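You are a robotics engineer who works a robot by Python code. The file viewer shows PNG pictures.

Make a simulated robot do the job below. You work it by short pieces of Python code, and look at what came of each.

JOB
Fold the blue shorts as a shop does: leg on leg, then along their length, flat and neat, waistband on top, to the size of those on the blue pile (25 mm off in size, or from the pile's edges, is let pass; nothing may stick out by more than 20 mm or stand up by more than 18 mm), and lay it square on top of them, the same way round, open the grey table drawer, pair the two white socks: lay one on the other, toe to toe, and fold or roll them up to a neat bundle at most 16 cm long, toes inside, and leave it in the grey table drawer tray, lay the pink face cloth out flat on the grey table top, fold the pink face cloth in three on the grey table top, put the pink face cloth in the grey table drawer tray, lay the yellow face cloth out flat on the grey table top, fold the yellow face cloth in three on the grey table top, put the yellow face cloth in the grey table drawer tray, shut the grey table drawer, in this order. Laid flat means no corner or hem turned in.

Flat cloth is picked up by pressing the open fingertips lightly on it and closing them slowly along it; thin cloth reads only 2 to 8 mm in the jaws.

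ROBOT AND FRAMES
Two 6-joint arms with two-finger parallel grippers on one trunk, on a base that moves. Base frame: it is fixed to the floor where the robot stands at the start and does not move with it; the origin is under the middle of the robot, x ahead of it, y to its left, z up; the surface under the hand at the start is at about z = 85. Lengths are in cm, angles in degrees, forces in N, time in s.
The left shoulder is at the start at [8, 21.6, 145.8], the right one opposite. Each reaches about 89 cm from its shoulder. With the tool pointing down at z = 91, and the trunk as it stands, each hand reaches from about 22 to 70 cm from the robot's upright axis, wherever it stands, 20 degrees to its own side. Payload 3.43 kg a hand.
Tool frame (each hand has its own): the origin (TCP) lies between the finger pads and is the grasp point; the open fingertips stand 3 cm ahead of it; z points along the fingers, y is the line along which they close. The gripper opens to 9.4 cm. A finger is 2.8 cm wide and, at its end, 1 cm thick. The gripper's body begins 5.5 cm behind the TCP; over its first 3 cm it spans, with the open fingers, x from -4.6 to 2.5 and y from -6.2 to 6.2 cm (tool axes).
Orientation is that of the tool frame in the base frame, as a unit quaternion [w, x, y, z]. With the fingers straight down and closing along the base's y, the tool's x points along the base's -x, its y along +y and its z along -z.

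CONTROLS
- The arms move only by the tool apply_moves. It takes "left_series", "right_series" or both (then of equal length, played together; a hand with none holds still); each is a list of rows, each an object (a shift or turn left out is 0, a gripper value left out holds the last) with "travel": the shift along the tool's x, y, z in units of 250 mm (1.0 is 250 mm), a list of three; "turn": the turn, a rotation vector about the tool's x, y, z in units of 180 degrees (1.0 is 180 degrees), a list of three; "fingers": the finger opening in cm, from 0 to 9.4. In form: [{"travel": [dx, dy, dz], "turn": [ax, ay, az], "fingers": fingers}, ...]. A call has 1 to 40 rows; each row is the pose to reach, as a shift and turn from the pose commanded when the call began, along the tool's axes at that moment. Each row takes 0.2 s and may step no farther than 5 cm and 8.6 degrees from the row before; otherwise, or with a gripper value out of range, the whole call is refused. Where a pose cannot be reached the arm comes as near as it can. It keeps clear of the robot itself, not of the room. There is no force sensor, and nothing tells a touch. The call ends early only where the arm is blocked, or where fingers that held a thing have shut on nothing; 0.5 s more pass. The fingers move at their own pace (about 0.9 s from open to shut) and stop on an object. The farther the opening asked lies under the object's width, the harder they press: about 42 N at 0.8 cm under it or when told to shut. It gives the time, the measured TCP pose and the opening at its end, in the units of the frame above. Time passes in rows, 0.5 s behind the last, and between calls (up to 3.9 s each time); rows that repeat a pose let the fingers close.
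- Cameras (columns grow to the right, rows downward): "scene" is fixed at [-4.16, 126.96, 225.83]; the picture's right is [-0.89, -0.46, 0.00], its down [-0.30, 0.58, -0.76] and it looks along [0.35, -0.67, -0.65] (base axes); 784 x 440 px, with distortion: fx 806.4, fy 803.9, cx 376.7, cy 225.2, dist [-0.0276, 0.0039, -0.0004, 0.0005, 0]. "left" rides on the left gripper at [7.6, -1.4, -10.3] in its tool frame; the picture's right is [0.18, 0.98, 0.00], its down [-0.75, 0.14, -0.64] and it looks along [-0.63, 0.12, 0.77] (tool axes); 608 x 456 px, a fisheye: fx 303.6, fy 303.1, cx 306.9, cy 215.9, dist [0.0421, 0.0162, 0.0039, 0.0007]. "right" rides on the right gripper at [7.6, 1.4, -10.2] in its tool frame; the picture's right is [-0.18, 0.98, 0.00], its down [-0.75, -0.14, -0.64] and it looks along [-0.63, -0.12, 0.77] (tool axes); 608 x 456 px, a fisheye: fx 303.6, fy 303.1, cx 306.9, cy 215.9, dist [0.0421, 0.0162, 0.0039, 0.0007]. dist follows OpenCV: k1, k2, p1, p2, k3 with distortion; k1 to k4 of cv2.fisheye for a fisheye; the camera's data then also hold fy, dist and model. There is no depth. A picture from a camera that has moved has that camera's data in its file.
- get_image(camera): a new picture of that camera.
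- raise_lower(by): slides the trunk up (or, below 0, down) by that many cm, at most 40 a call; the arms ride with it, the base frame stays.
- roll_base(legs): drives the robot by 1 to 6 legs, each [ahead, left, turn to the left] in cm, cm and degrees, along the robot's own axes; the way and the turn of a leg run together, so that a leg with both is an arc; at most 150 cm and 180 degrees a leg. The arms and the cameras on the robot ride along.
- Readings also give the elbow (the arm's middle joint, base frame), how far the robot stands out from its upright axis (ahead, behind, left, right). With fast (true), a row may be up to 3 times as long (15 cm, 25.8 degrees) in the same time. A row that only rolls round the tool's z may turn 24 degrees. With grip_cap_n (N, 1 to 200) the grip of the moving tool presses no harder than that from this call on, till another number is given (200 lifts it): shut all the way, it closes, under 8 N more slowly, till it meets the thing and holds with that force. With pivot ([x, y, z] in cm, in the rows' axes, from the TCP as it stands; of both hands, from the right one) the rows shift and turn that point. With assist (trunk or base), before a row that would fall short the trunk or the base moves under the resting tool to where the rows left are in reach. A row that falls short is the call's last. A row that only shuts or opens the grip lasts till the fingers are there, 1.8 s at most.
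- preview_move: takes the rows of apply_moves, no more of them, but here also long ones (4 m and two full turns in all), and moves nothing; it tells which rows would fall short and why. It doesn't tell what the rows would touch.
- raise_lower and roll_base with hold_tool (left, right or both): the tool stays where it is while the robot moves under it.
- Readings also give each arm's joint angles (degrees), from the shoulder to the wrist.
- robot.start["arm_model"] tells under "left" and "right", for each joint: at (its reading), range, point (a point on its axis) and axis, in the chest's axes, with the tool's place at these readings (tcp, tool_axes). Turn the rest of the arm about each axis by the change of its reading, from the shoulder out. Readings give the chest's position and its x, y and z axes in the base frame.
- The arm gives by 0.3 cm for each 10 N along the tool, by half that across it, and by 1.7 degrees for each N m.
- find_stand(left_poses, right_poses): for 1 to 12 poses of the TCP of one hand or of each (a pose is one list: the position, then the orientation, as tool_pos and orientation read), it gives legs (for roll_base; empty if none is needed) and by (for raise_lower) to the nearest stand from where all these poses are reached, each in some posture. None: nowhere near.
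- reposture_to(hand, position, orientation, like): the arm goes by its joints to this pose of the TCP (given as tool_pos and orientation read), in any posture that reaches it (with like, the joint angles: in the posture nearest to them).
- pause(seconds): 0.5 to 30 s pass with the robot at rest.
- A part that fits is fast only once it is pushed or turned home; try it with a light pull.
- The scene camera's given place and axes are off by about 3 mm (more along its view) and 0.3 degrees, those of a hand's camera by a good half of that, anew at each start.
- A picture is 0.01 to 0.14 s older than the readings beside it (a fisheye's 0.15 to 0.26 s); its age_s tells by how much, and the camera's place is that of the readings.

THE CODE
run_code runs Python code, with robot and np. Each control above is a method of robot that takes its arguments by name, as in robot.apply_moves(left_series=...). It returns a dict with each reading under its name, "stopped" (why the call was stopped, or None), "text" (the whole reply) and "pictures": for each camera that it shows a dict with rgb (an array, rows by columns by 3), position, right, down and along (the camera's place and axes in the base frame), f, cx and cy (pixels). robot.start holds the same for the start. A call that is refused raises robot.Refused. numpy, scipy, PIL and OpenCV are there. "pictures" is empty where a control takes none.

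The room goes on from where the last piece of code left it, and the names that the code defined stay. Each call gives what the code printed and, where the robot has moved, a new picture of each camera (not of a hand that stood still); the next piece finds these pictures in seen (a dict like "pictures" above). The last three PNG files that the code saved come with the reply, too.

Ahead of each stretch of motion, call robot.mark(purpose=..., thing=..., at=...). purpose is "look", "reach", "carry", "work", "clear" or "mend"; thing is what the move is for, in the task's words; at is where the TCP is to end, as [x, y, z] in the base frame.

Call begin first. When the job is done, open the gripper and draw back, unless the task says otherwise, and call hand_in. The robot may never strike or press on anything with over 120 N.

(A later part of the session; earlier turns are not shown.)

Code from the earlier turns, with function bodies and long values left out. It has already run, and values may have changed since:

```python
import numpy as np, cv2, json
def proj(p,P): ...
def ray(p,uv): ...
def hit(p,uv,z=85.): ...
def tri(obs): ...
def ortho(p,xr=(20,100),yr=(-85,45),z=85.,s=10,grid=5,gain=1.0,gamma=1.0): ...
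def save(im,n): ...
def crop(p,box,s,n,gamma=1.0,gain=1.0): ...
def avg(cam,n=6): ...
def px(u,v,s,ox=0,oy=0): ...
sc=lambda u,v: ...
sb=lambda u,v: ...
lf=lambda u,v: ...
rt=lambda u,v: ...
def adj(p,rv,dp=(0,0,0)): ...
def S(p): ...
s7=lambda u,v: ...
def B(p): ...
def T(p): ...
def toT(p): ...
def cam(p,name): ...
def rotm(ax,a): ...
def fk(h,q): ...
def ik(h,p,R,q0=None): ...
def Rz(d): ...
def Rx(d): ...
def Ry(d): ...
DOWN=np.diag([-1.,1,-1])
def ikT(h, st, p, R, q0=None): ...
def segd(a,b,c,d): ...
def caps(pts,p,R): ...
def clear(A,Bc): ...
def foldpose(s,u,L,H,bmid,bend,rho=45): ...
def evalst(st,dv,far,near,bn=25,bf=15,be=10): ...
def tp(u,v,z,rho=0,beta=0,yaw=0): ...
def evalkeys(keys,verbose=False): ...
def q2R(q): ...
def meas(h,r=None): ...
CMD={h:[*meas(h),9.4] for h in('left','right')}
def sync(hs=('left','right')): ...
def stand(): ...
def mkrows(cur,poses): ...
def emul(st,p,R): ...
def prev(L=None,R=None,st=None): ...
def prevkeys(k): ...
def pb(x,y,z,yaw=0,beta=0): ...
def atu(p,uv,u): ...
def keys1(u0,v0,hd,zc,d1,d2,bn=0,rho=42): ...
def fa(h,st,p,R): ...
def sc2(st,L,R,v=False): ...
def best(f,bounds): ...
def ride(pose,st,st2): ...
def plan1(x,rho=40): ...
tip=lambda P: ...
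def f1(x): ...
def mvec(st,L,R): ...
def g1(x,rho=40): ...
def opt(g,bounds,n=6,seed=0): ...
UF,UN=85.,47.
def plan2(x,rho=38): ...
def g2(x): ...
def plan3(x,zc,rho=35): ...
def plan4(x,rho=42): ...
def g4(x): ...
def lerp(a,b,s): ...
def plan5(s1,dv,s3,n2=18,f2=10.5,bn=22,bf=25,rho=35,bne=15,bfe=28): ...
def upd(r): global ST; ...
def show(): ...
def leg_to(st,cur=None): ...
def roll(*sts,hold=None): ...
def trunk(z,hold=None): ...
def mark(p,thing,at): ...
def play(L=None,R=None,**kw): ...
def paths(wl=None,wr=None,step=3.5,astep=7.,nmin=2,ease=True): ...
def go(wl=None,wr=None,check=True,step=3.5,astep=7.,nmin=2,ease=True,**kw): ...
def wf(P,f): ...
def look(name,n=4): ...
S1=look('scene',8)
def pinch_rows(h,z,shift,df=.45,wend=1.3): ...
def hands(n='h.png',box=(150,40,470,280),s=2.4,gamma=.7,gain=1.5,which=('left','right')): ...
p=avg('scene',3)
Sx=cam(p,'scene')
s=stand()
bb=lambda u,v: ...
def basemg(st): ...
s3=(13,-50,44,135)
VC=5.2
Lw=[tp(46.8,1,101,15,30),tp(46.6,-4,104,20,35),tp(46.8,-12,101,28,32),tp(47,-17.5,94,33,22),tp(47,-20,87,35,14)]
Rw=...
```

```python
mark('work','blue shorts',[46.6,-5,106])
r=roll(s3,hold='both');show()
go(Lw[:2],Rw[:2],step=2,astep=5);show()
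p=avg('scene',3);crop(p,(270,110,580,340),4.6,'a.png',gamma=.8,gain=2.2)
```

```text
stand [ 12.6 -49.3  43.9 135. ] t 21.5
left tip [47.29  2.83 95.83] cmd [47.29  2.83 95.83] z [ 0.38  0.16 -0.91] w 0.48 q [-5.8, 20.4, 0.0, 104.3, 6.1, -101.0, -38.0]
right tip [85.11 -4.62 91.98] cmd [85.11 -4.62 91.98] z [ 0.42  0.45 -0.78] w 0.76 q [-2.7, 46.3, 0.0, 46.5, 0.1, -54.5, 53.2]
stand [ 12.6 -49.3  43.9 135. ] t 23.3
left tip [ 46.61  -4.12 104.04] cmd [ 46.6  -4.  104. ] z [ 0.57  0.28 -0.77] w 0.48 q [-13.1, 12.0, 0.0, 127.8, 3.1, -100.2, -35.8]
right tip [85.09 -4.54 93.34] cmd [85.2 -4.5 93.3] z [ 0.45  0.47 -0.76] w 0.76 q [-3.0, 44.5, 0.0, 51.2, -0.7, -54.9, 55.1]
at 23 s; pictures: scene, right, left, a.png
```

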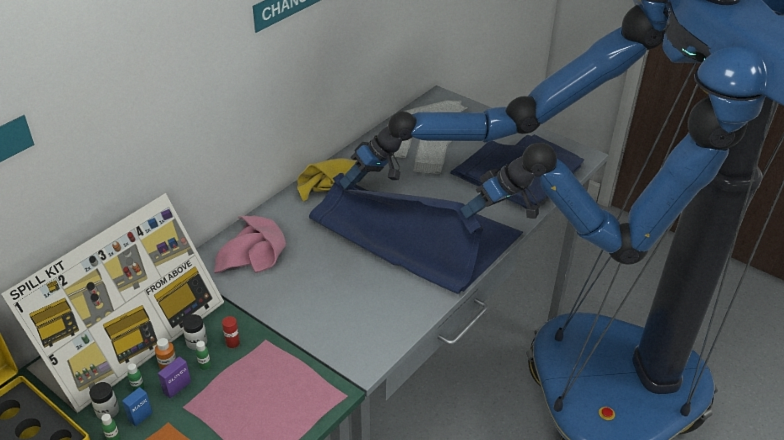

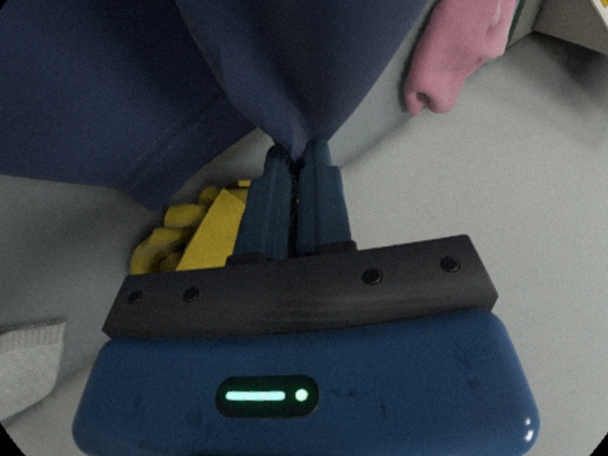

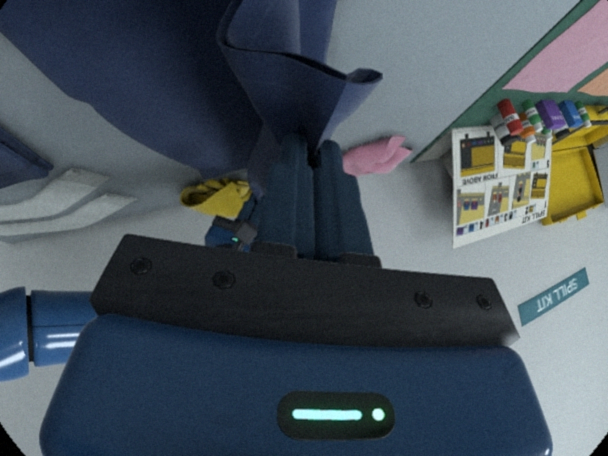

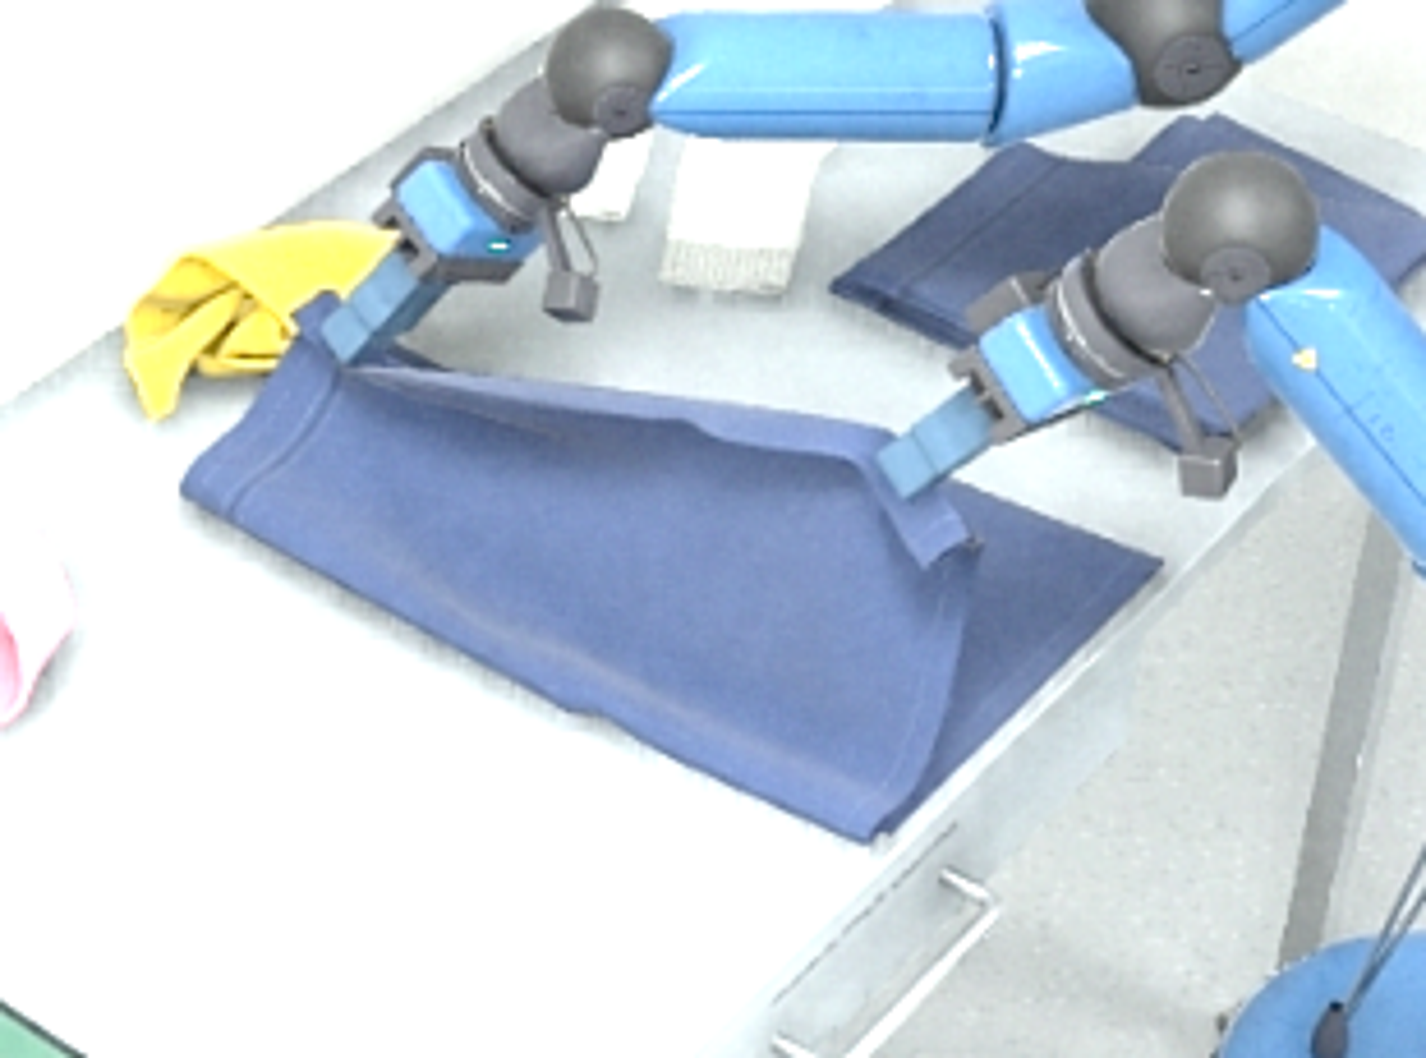

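```python
Sx=cam(p,'scene');a=ortho(Sx,xr=(36,96),yr=(-32,12),z=85.2,s=16,gamma=.7,gain=1.4)
Rx_=look('right',3);b=ortho(Rx_,xr=(36,96),yr=(-32,12),z=85.2,s=16,gamma=.7,gain=1.6)
save(np.hstack([a,b]),'a.png')
a=ortho(Sx,xr=(38,78),yr=(-72,-28),z=88,s=18,gamma=.8,gain=2);b=ortho(S1,xr=(38,78),yr=(-72,-28),z=88,s=18,gamma=.8,gain=2)
save(np.hstack([a,b]),'b.png');SPILE=Sx
```

```text
at 25 s; pictures: a.png, b.png
```

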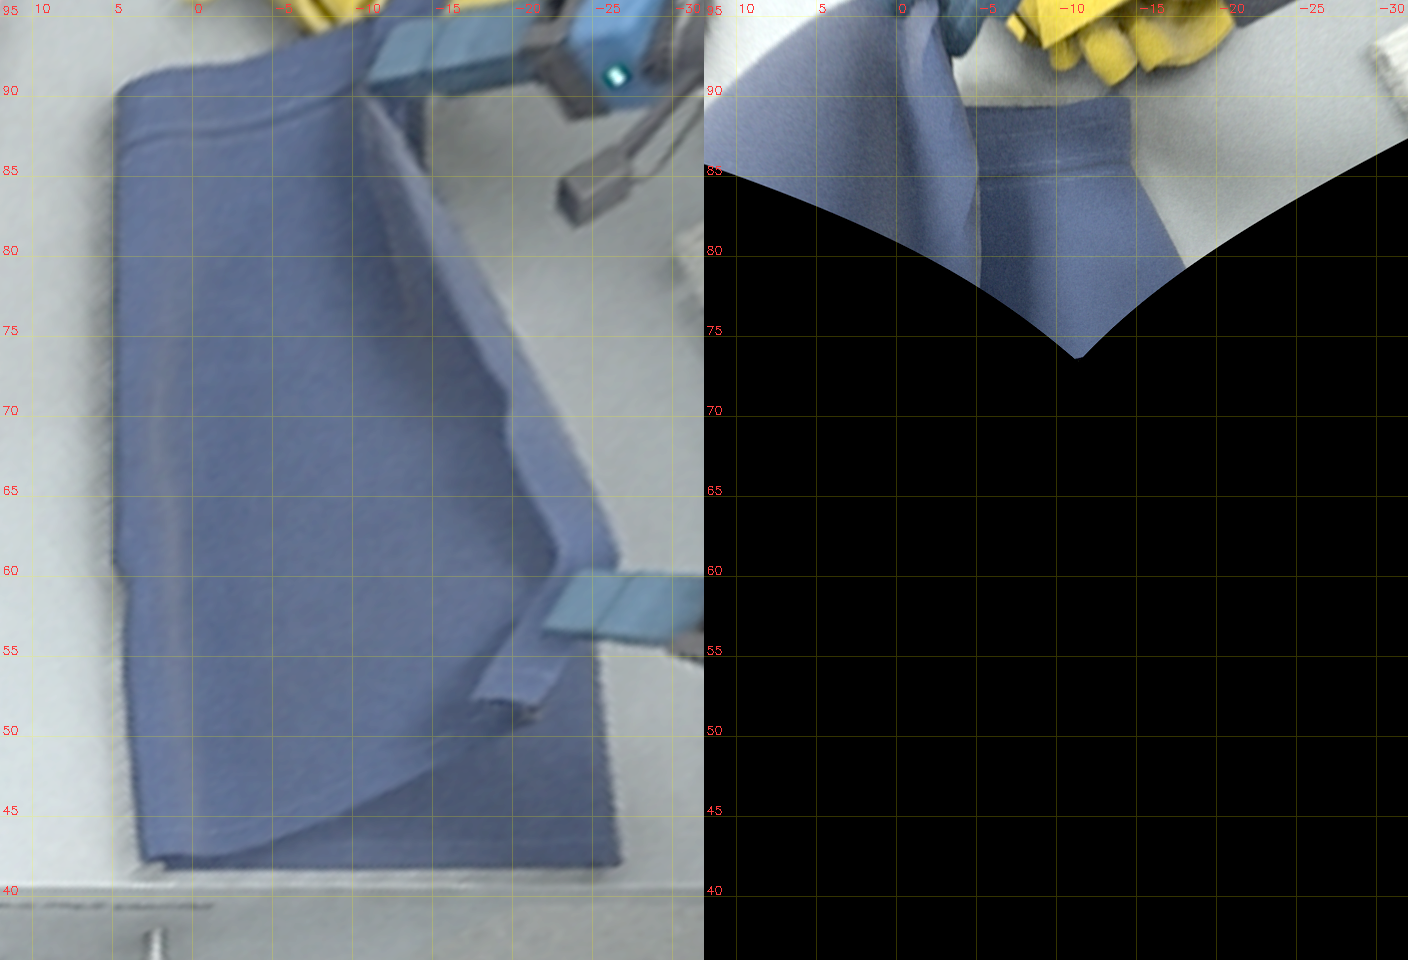

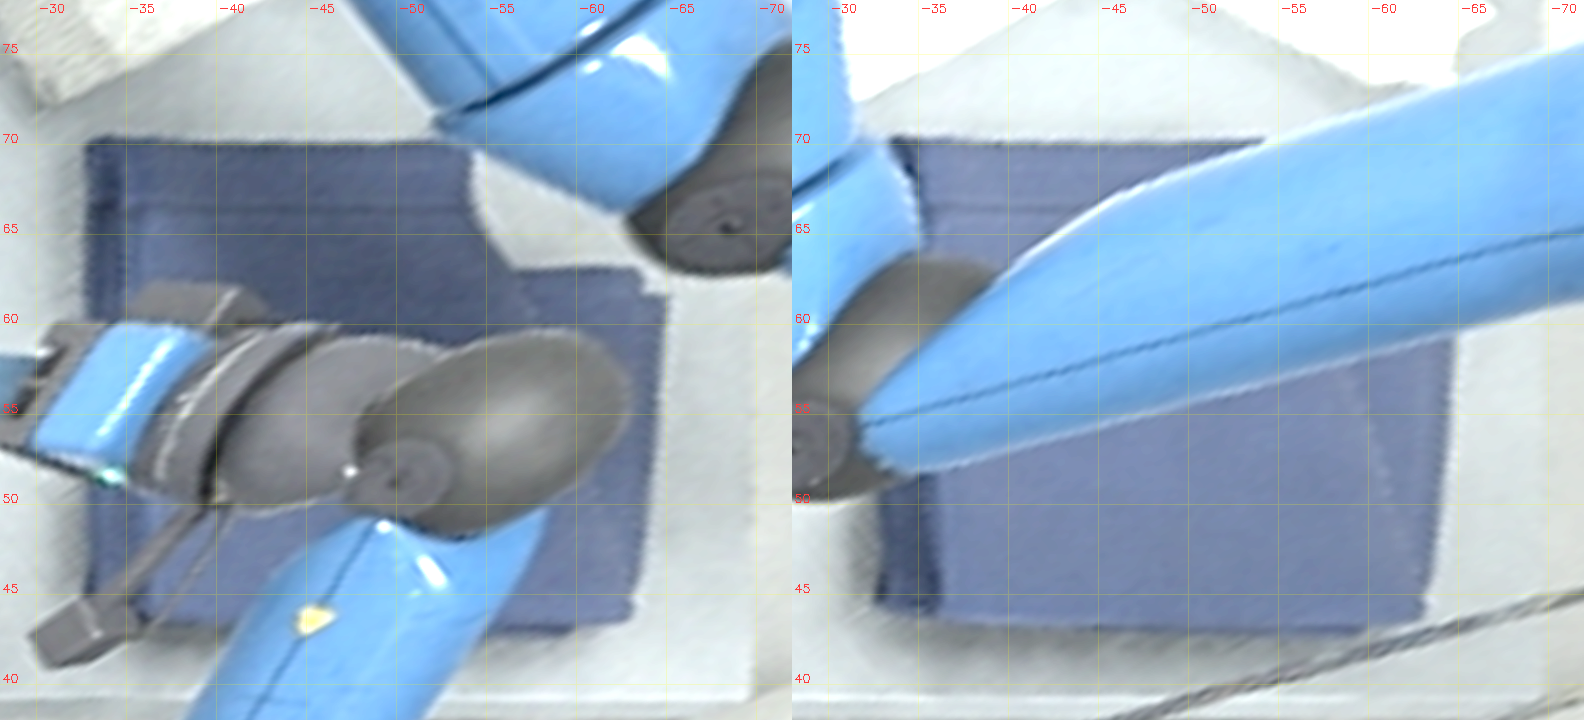

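```python
Lw2=[tp(46.8,-12,100.5,28,32),tp(47,-17.5,94,33,22),tp(47.1,-20.2,87,37,13)]
Rw2=[tp(85.3,-6,92,34,27),tp(85.5,-7.7,89.5,37,26),tp(85.7,-8.6,87.1,40,25)]
mark('work','blue shorts',[46.5,-22,89.3])
go(Lw2,Rw2,step=2.2,astep=5);show()
p=avg('scene',3);crop(p,(280,130,560,330),5,'a.png',gamma=.8,gain=2.2)
Sx=cam(p,'scene');save(ortho(Sx,xr=(36,96),yr=(-32,12),z=85.8,s=16,gamma=.7,gain=1.4),'b.png')
```

```text
stand [ 12.6 -49.3  43.9 135. ] t 27.7
left tip [ 47.18 -20.22  87.09] cmd [ 47.1 -20.2  87. ] z [ 0.23  0.59 -0.78] w 0.46 q [-52.4, 5.7, 0.0, 101.8, -38.2, -95.7, -4.0]
right tip [85.62 -8.68 87.16] cmd [85.7 -8.6 87.1] z [ 0.42  0.58 -0.7 ] w 0.5 q [2.6, 36.5, 0.0, 52.0, 12.9, -44.1, 44.9]
at 28 s; pictures: scene, right, left, a.png, b.png
```

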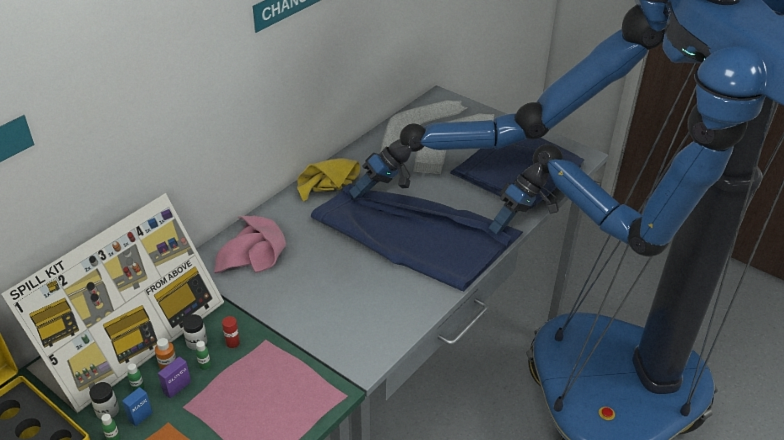

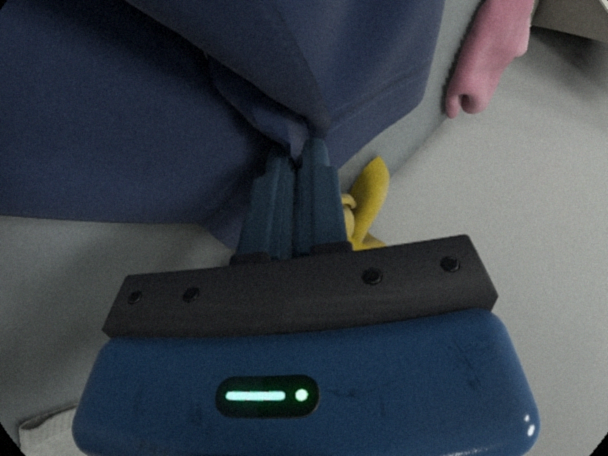

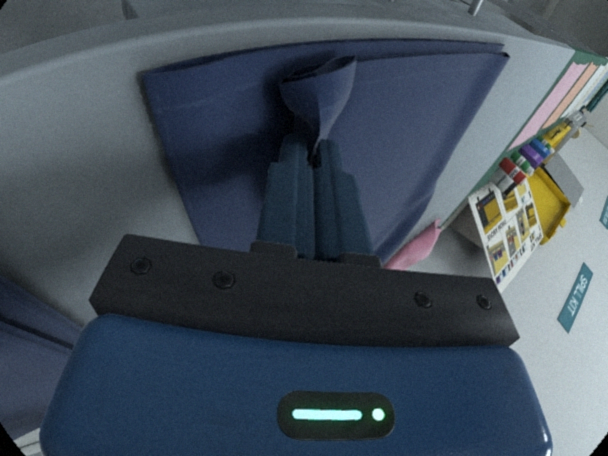

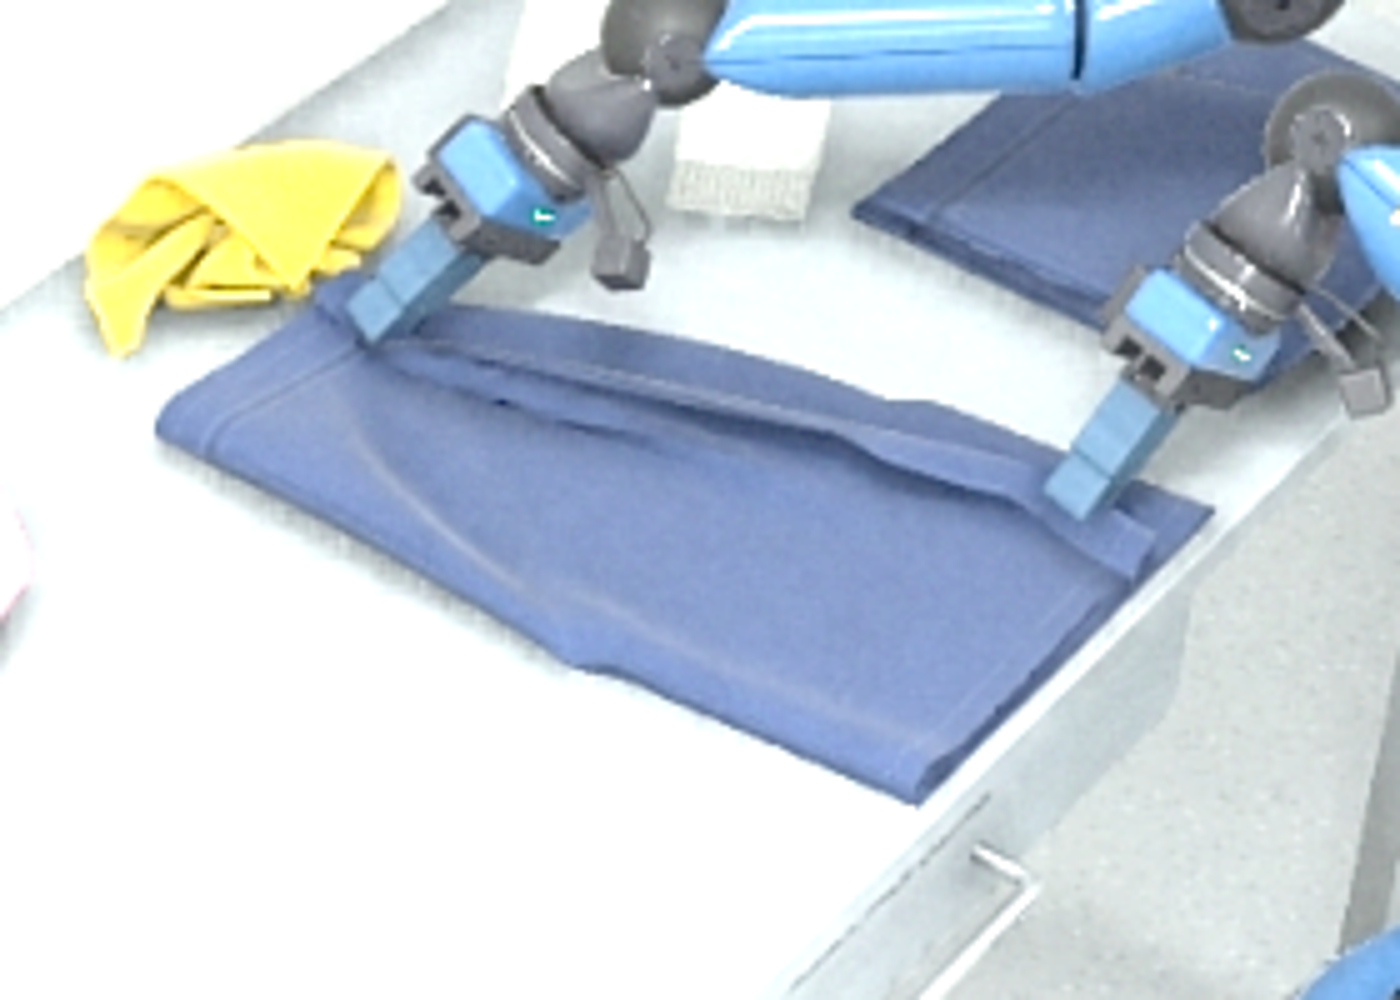

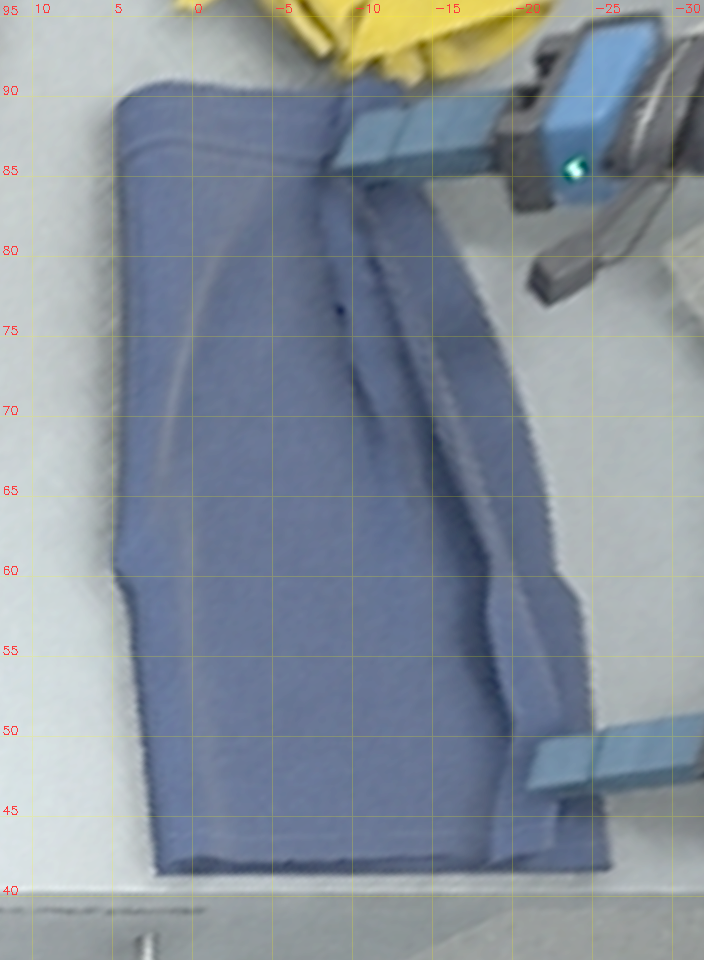

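```python
Lw3=[wf(tp(47,-21.2,87.8,37,14),2.8),wf(tp(46.8,-23,89.8,33,17),4.5),wf(tp(47,-23.5,94,22,20),5)]
Rw3=[wf(tp(85.4,-9.7,88,40,25),2.8),wf(tp(84.6,-12.5,89.8,39,25),4.5),wf(tp(82,-16,94,30,22),5)]
mark('clear','blue shorts',[46,-24.5,96.5])
go(Lw3,Rw3,step=.9,astep=5);show()
p=avg('scene',3);crop(p,(280,130,560,330),5,'a.png',gamma=.8,gain=2.2)
Sx=cam(p,'scene');save(ortho(Sx,xr=(36,96),yr=(-32,12),z=85.8,s=16,gamma=.7,gain=1.4),'b.png')
```

```text
stand [ 12.6 -49.3  43.9 135. ] t 31.1
left tip [ 47.01 -23.52  94.02] cmd [ 47.  -23.5  94. ] z [ 0.34  0.36 -0.87] w 4.98 q [-49.5, 5.9, 0.0, 119.1, -23.5, -104.3, -8.2]
right tip [ 82.   -16.04  94.04] cmd [ 82. -16.  94.] z [ 0.37  0.46 -0.8 ] w 5.04 q [4.7, 28.3, 0.0, 83.2, 7.2, -75.6, 46.1]
at 31 s; pictures: scene, right, left, a.png, b.png
```

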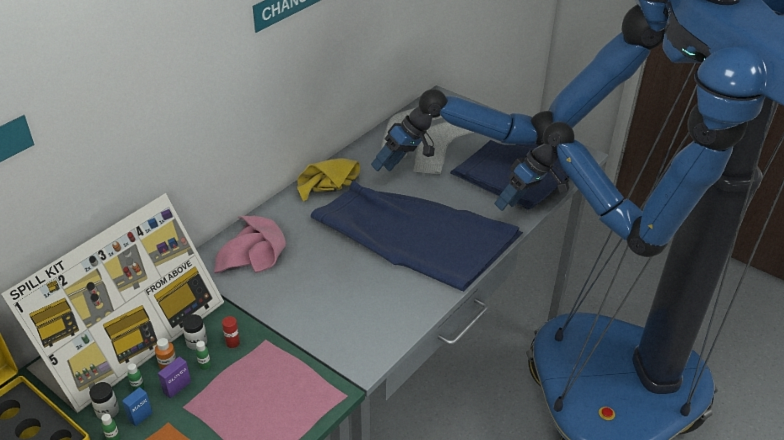

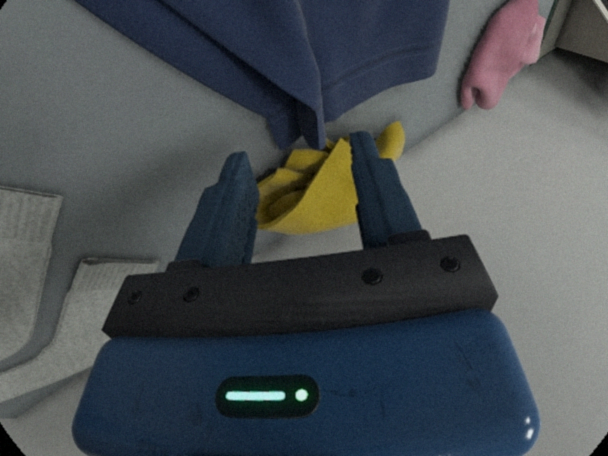

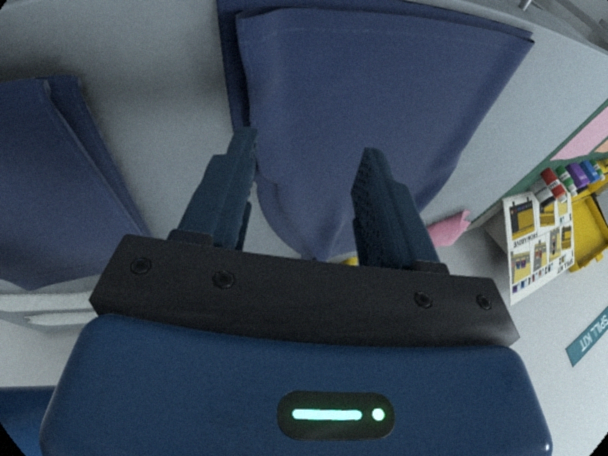

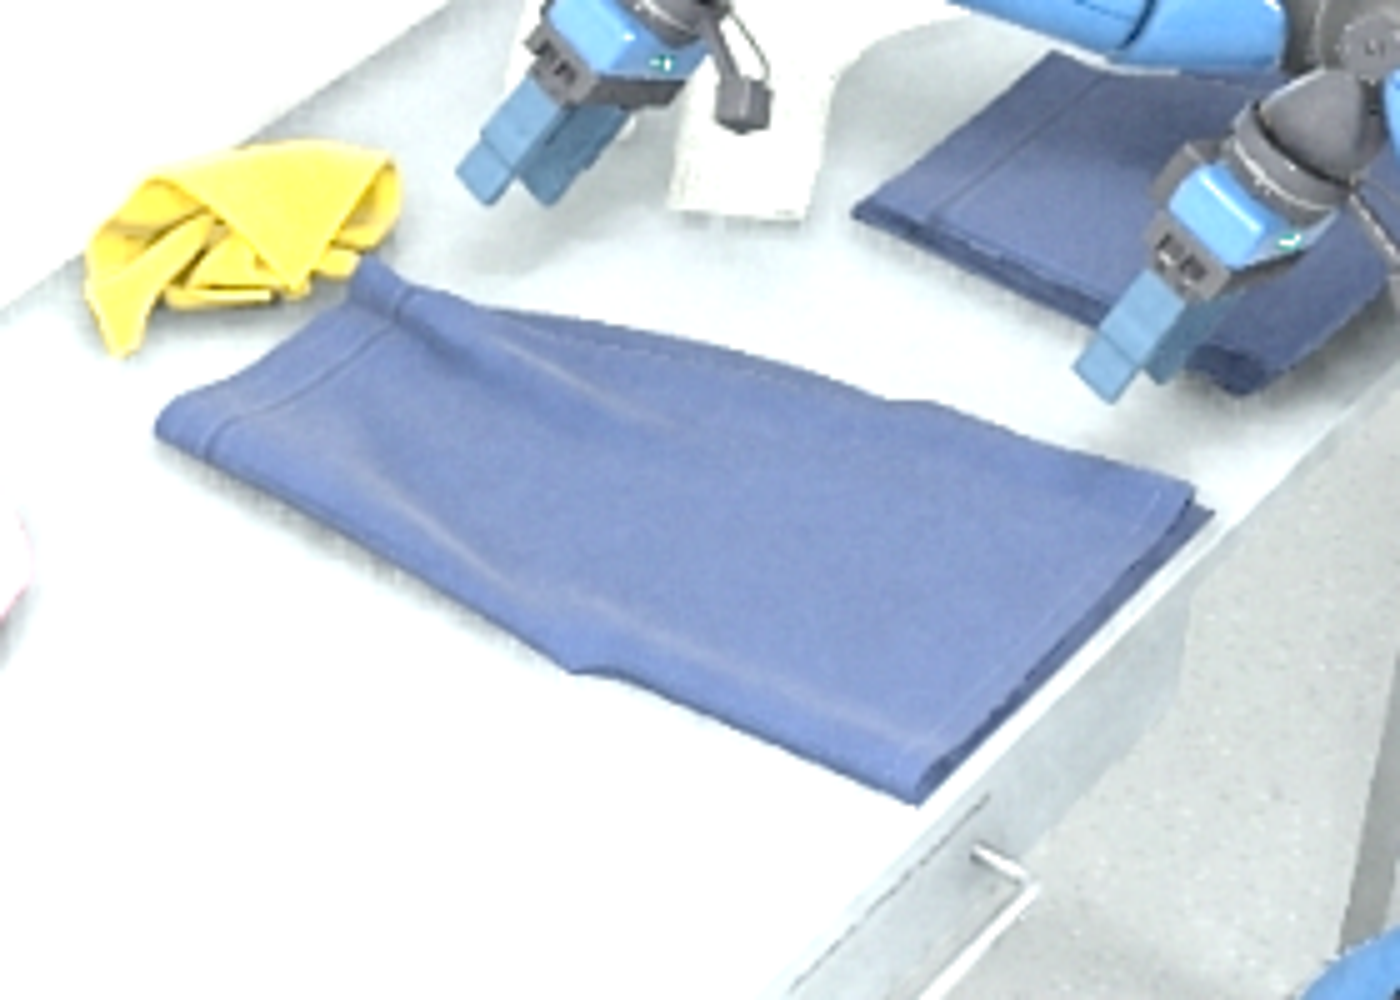

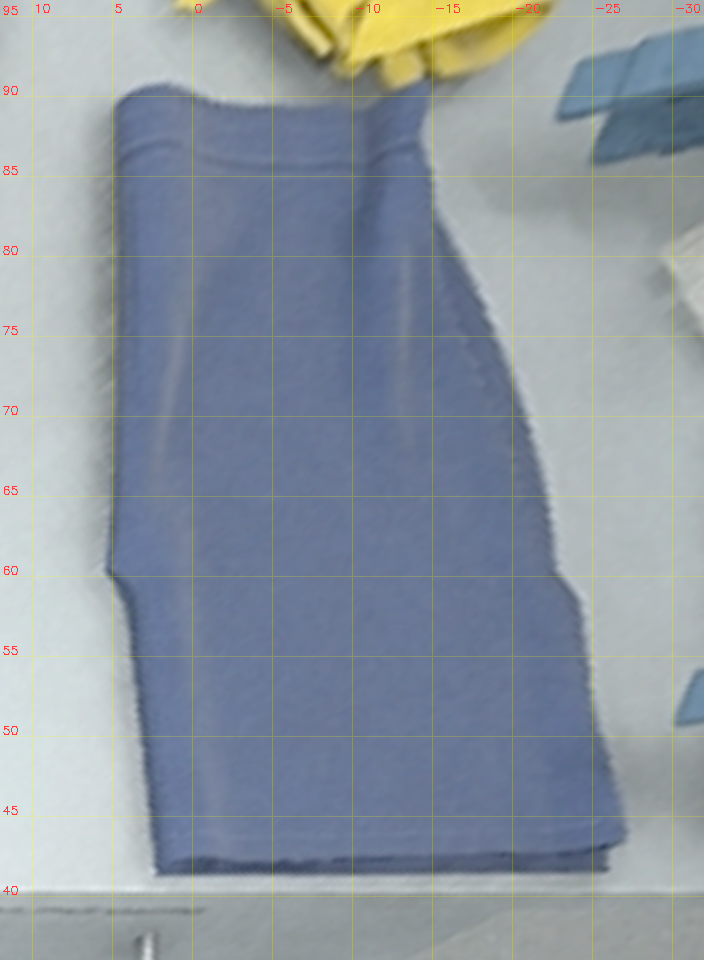

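```python
Ra=avg('right',6);La=avg('left',4)
crop(Ra,(150,0,470,200),4.5,'a.png',gamma=.8,gain=2.6);crop(La,(180,0,560,290),3.6,'b.png',gamma=.8,gain=2.0)
crop(avg('scene',8),(300,170,420,240),12,'c.png',gamma=1,gain=3.2)
```

```text
at 31 s; pictures: a.png, b.png, c.png
```

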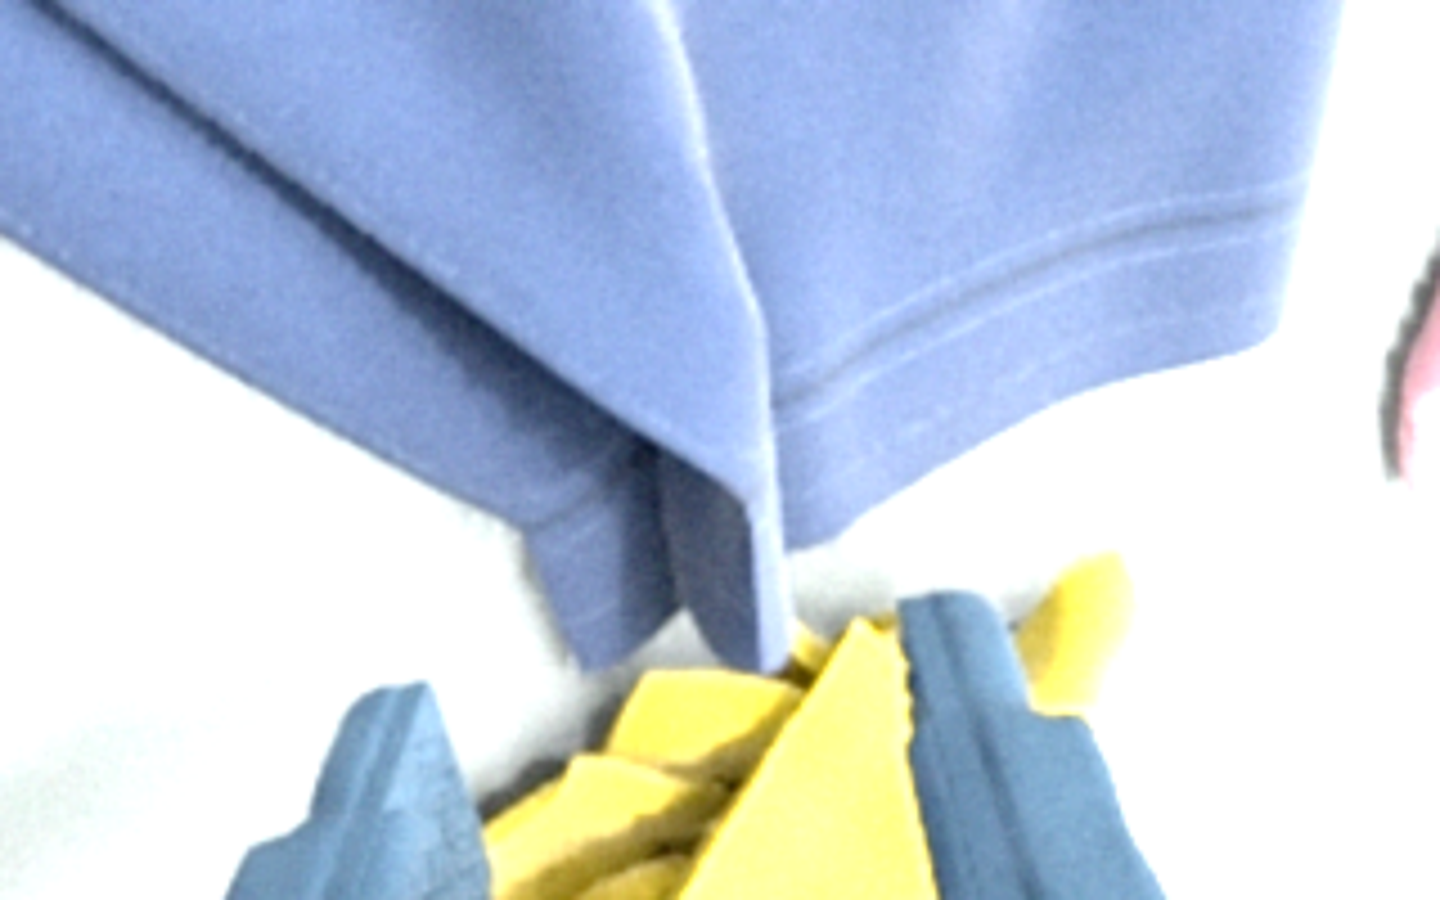

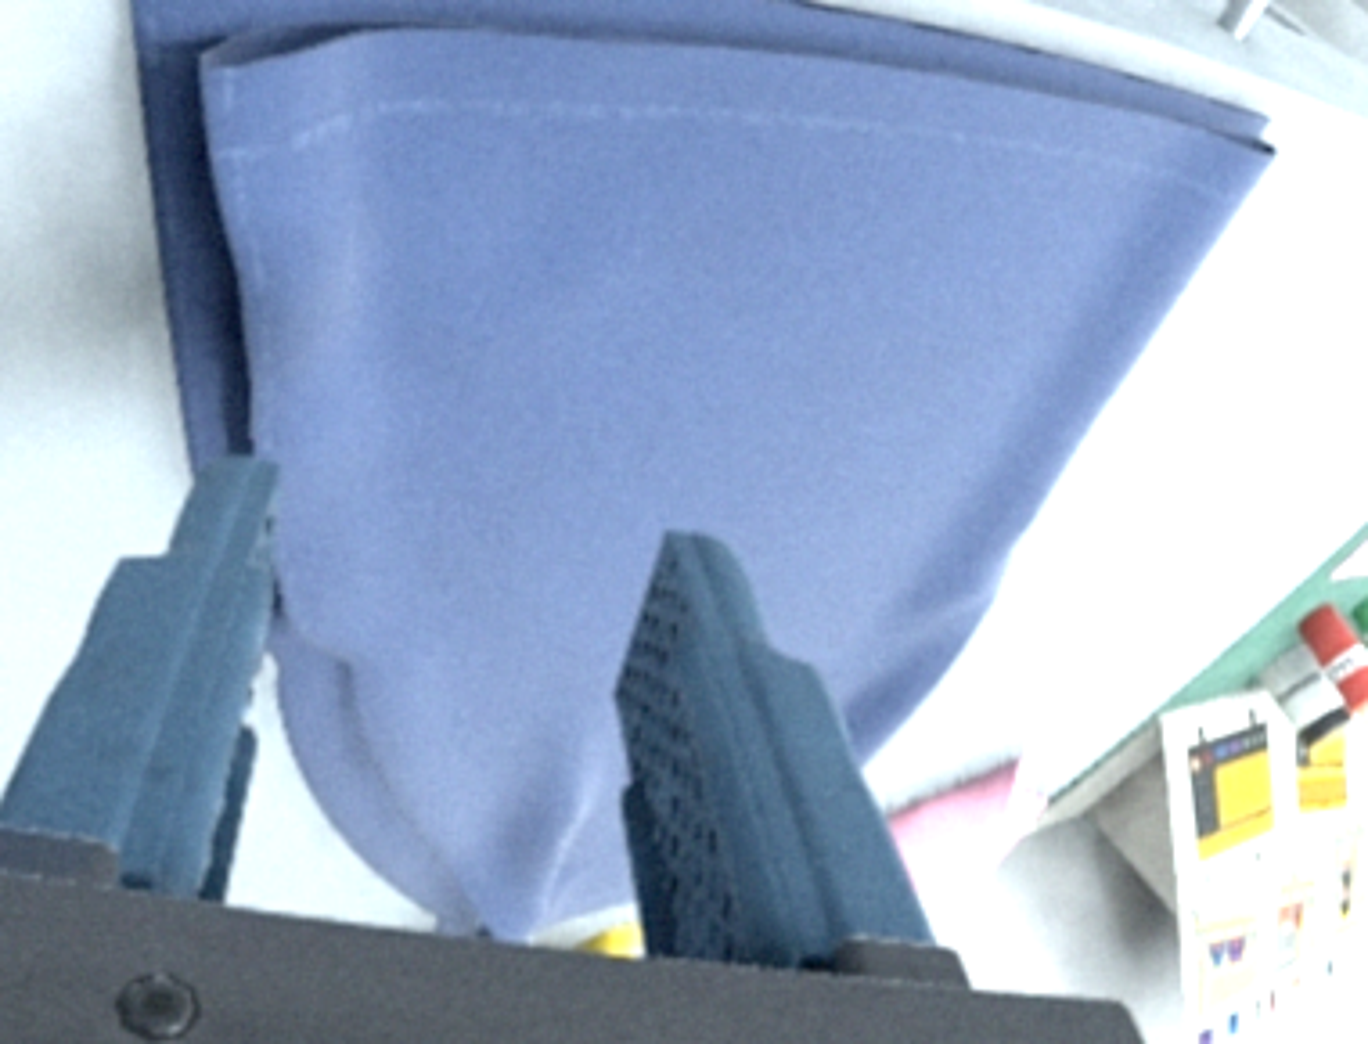

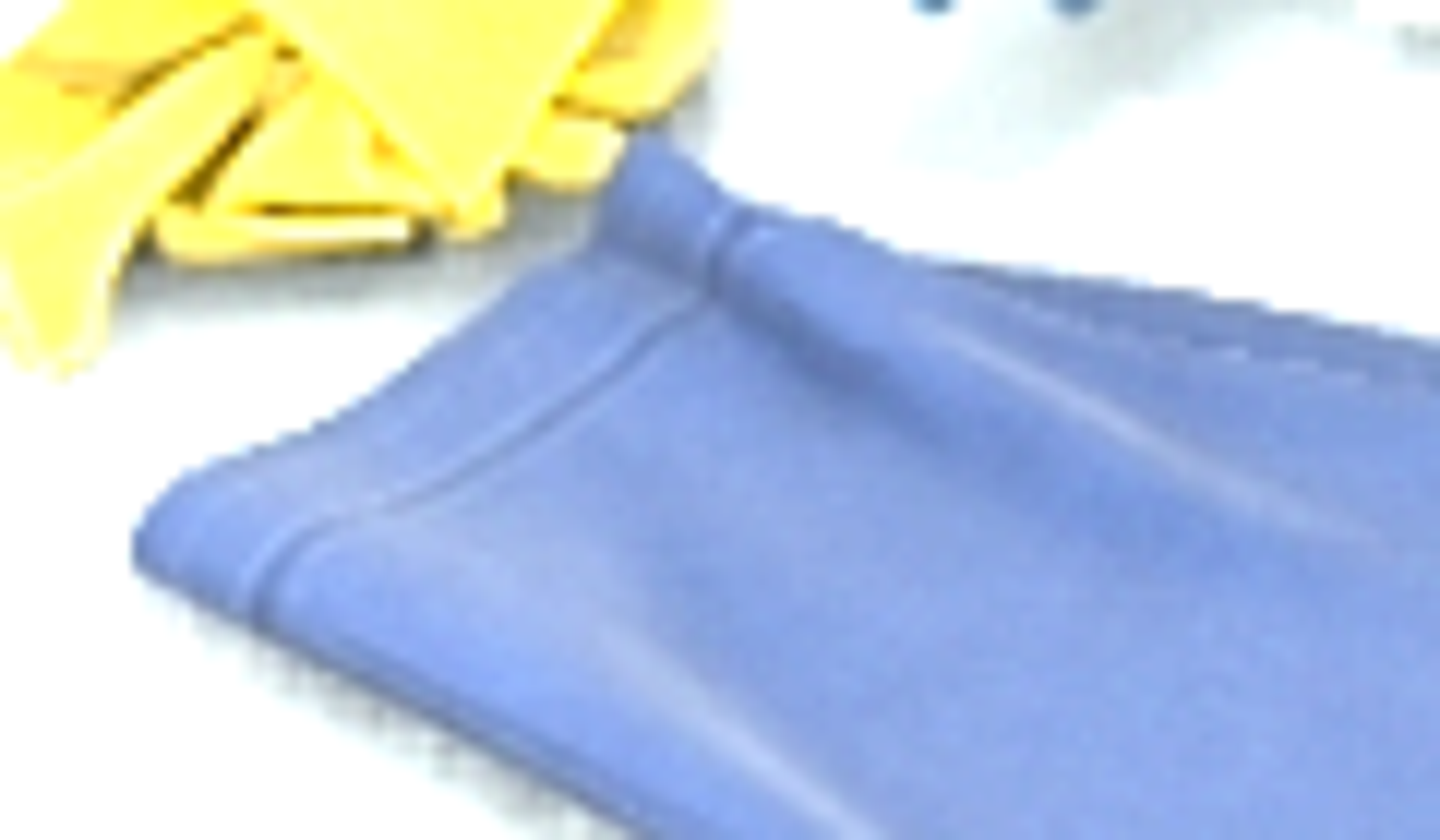

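```python
Rc=cam(Ra,'right');Sx=look('scene',4)
ra=lambda u,v:px(u,v,4.5,150,0);sc_=lambda u,v:px(u,v,12,300,170)
print('edge seam',tri([(Rc,ra(750,502)),(Sx,sc_(755,208))]))
print('corner',tri([(Rc,ra(765,672)),(Sx,sc_(660,130))]))
print('fold top',tri([(Rc,ra(1275,335)),(Sx,sc_(165,490))]))
for uv in[(528,530),(587,670),(660,450),(685,610),(775,410),(790,548),(1305,200)]: print(uv,hit(Rc,ra(*uv),85.3),hit(Rc,ra(*uv),86))
a=ortho(Rc,xr=(72,95),yr=(-20,8),z=85.6,s=26,grid=2,gamma=.8,gain=2.4);b=ortho(Sx,xr=(72,95),yr=(-20,8),z=85.6,s=26,grid=2,gamma=.9,gain=2.4)
save(np.hstack([a,b]),'a.png')
```

```text
edge seam (array([ 85.04, -11.9 ,  88.1 ]), [array([0.1, 0.1]), array([-0.,  0.])])
corner (array([ 88.46, -12.5 ,  88.45]), [array([-0.2, -0.6]), array([-0.1, -0.2])])
fold top (array([89.9 ,  3.15, 86.72]), [array([ 0. , -0.1]), array([-0.1, -0. ])])
(528, 530) [ 85.62 -14.73  85.3 ] [ 85.   -14.92  86.  ]
(587, 670) [ 89.48 -14.66  85.3 ] [ 88.71 -14.85  86.  ]
(660, 450) [ 85.58 -11.98  85.3 ] [ 84.96 -12.28  86.  ]
(685, 610) [ 89.52 -12.36  85.3 ] [ 88.75 -12.65  86.  ]
(775, 410) [86.11 -9.57 85.3 ] [85.47 -9.96 86.  ]
(790, 548) [89.58 -9.81 85.3 ] [ 88.8  -10.19  86.  ]
(1305, 200) [87.83  5.58 85.3 ] [87.13  4.59 86.  ]
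at 31 s; pictures: a.png
```

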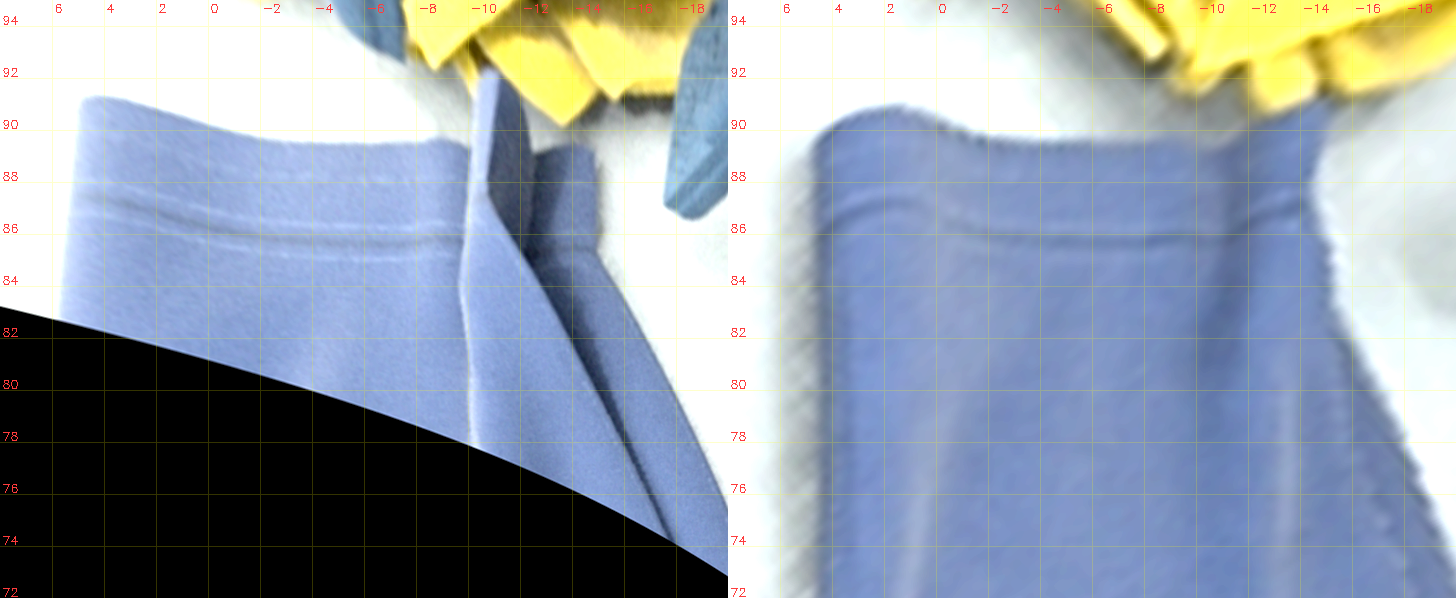

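```python
Lc=cam(La,'left');la=lambda u,v:px(u,v,3.6,180,0);s5=lambda u,v:px(u,v,5,280,130)
print('hem corner',tri([(Lc,la(203,60)),(Sx,s5(1192,485))]))
print('inner corner',tri([(Lc,la(1273,150)),(Sx,s5(917,803))]))
print('notch',tri([(Lc,la(350,662)),(Sx,s5(900,402))]))
def tilt(t,az,yaw=0):
    # fingers lean by t toward azimuth az; yaw 0: camera on robot side, jaws close across az
    return Rz(az)@Ry(-t)@Rz(yaw)@DOWN
def at(tp_,R,f=None): return (np.asarray(tp_,float)-3*R[:,2],R,f)
def lowest(R,w):
    c=np.array([[x,y,0] for x in(-1.4,1.4) for y in(-w/2-1,w/2+1)])@R.T
    m=c[:,2].min();return c[c[:,2]<m+.05].mean(0)
def atlow(p,R,w,f=None): return at(np.asarray(p,float)-lowest(R,w),R,f)
Rs=tilt(42,60,-90)
print(np.round(Rs,2),lowest(Rs,0))
for v in(-8,-13): print(fa('right',stand(),*atlow([86.5,v,86],Rs,0)[:2])[0])
```

```text
hem corner (array([ 42.85, -25.86,  86.84]), [array([0.4, 5.3]), array([0.8, 0.7])])
inner corner (array([41.87,  1.75, 85.59]), [array([ 0.4, -1.9]), array([-0.6, -0.5])])
notch (array([ 59.12, -21.92,  86.8 ]), [array([-0.1,  0.4]), array([-0. ,  0.2])])
[[-0.87  0.37  0.33]
 [ 0.5   0.64  0.58]
 [-0.    0.67 -0.74]] [-0.37 -0.64 -0.67]
{'reach': np.float64(2.512546879181315), 'yawin': np.float64(57.94457137526837), 'yawout': np.float64(103.05542862473163), 'el': np.float64(112.47165197903729), 'wr': np.float64(72.447437759812), 'sh': np.float64(112.50428645409852)}
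{'reach': np.float64(7.953958024924191), 'yawin': np.float64(61.83089148474332), 'yawout': np.float64(99.16910851525668), 'el': np.float64(95.1593436658317), 'wr': np.float64(63.60094479141664), 'sh': np.float64(103.19727803002493)}
at 31 s; pictures: none, as the robot has not moved
```

```python
w=0.
mark('work','blue shorts',[85,-13,89])
go(None,[atlow([85.5,-10.5,91.5],Rs,w,1.5),atlow([86.6,-8.2,88.5],Rs,w,0),atlow([86.8,-8.6,86.3],Rs,w),atlow([86.8,-10.5,85.95],Rs,w),atlow([86.8,-12.6,85.8],Rs,w)],step=1.3);show()
hands(box=(100,0,500,260),s=3,gain=2,which=('right',))
crop(avg('scene',4),(300,150,440,240),10,'c.png',gamma=1,gain=3.2)
```

```text
stand [ 12.6 -49.3  43.9 135. ] t 34.8
left tip [ 47.   -23.54  94.02] cmd [ 47.  -23.5  94. ] z [ 0.34  0.36 -0.87] w 4.98 q [-49.5, 5.9, 0.0, 119.0, -23.5, -104.2, -8.2]
right tip [ 87.16 -11.99  86.56] cmd [ 87.17 -11.96  86.47] z [ 0.34  0.58 -0.74] w 0.0 q [7.4, 38.1, 0.0, 50.1, 19.9, -50.3, 59.1]
at 35 s; pictures: scene, right, h.png, c.png
```

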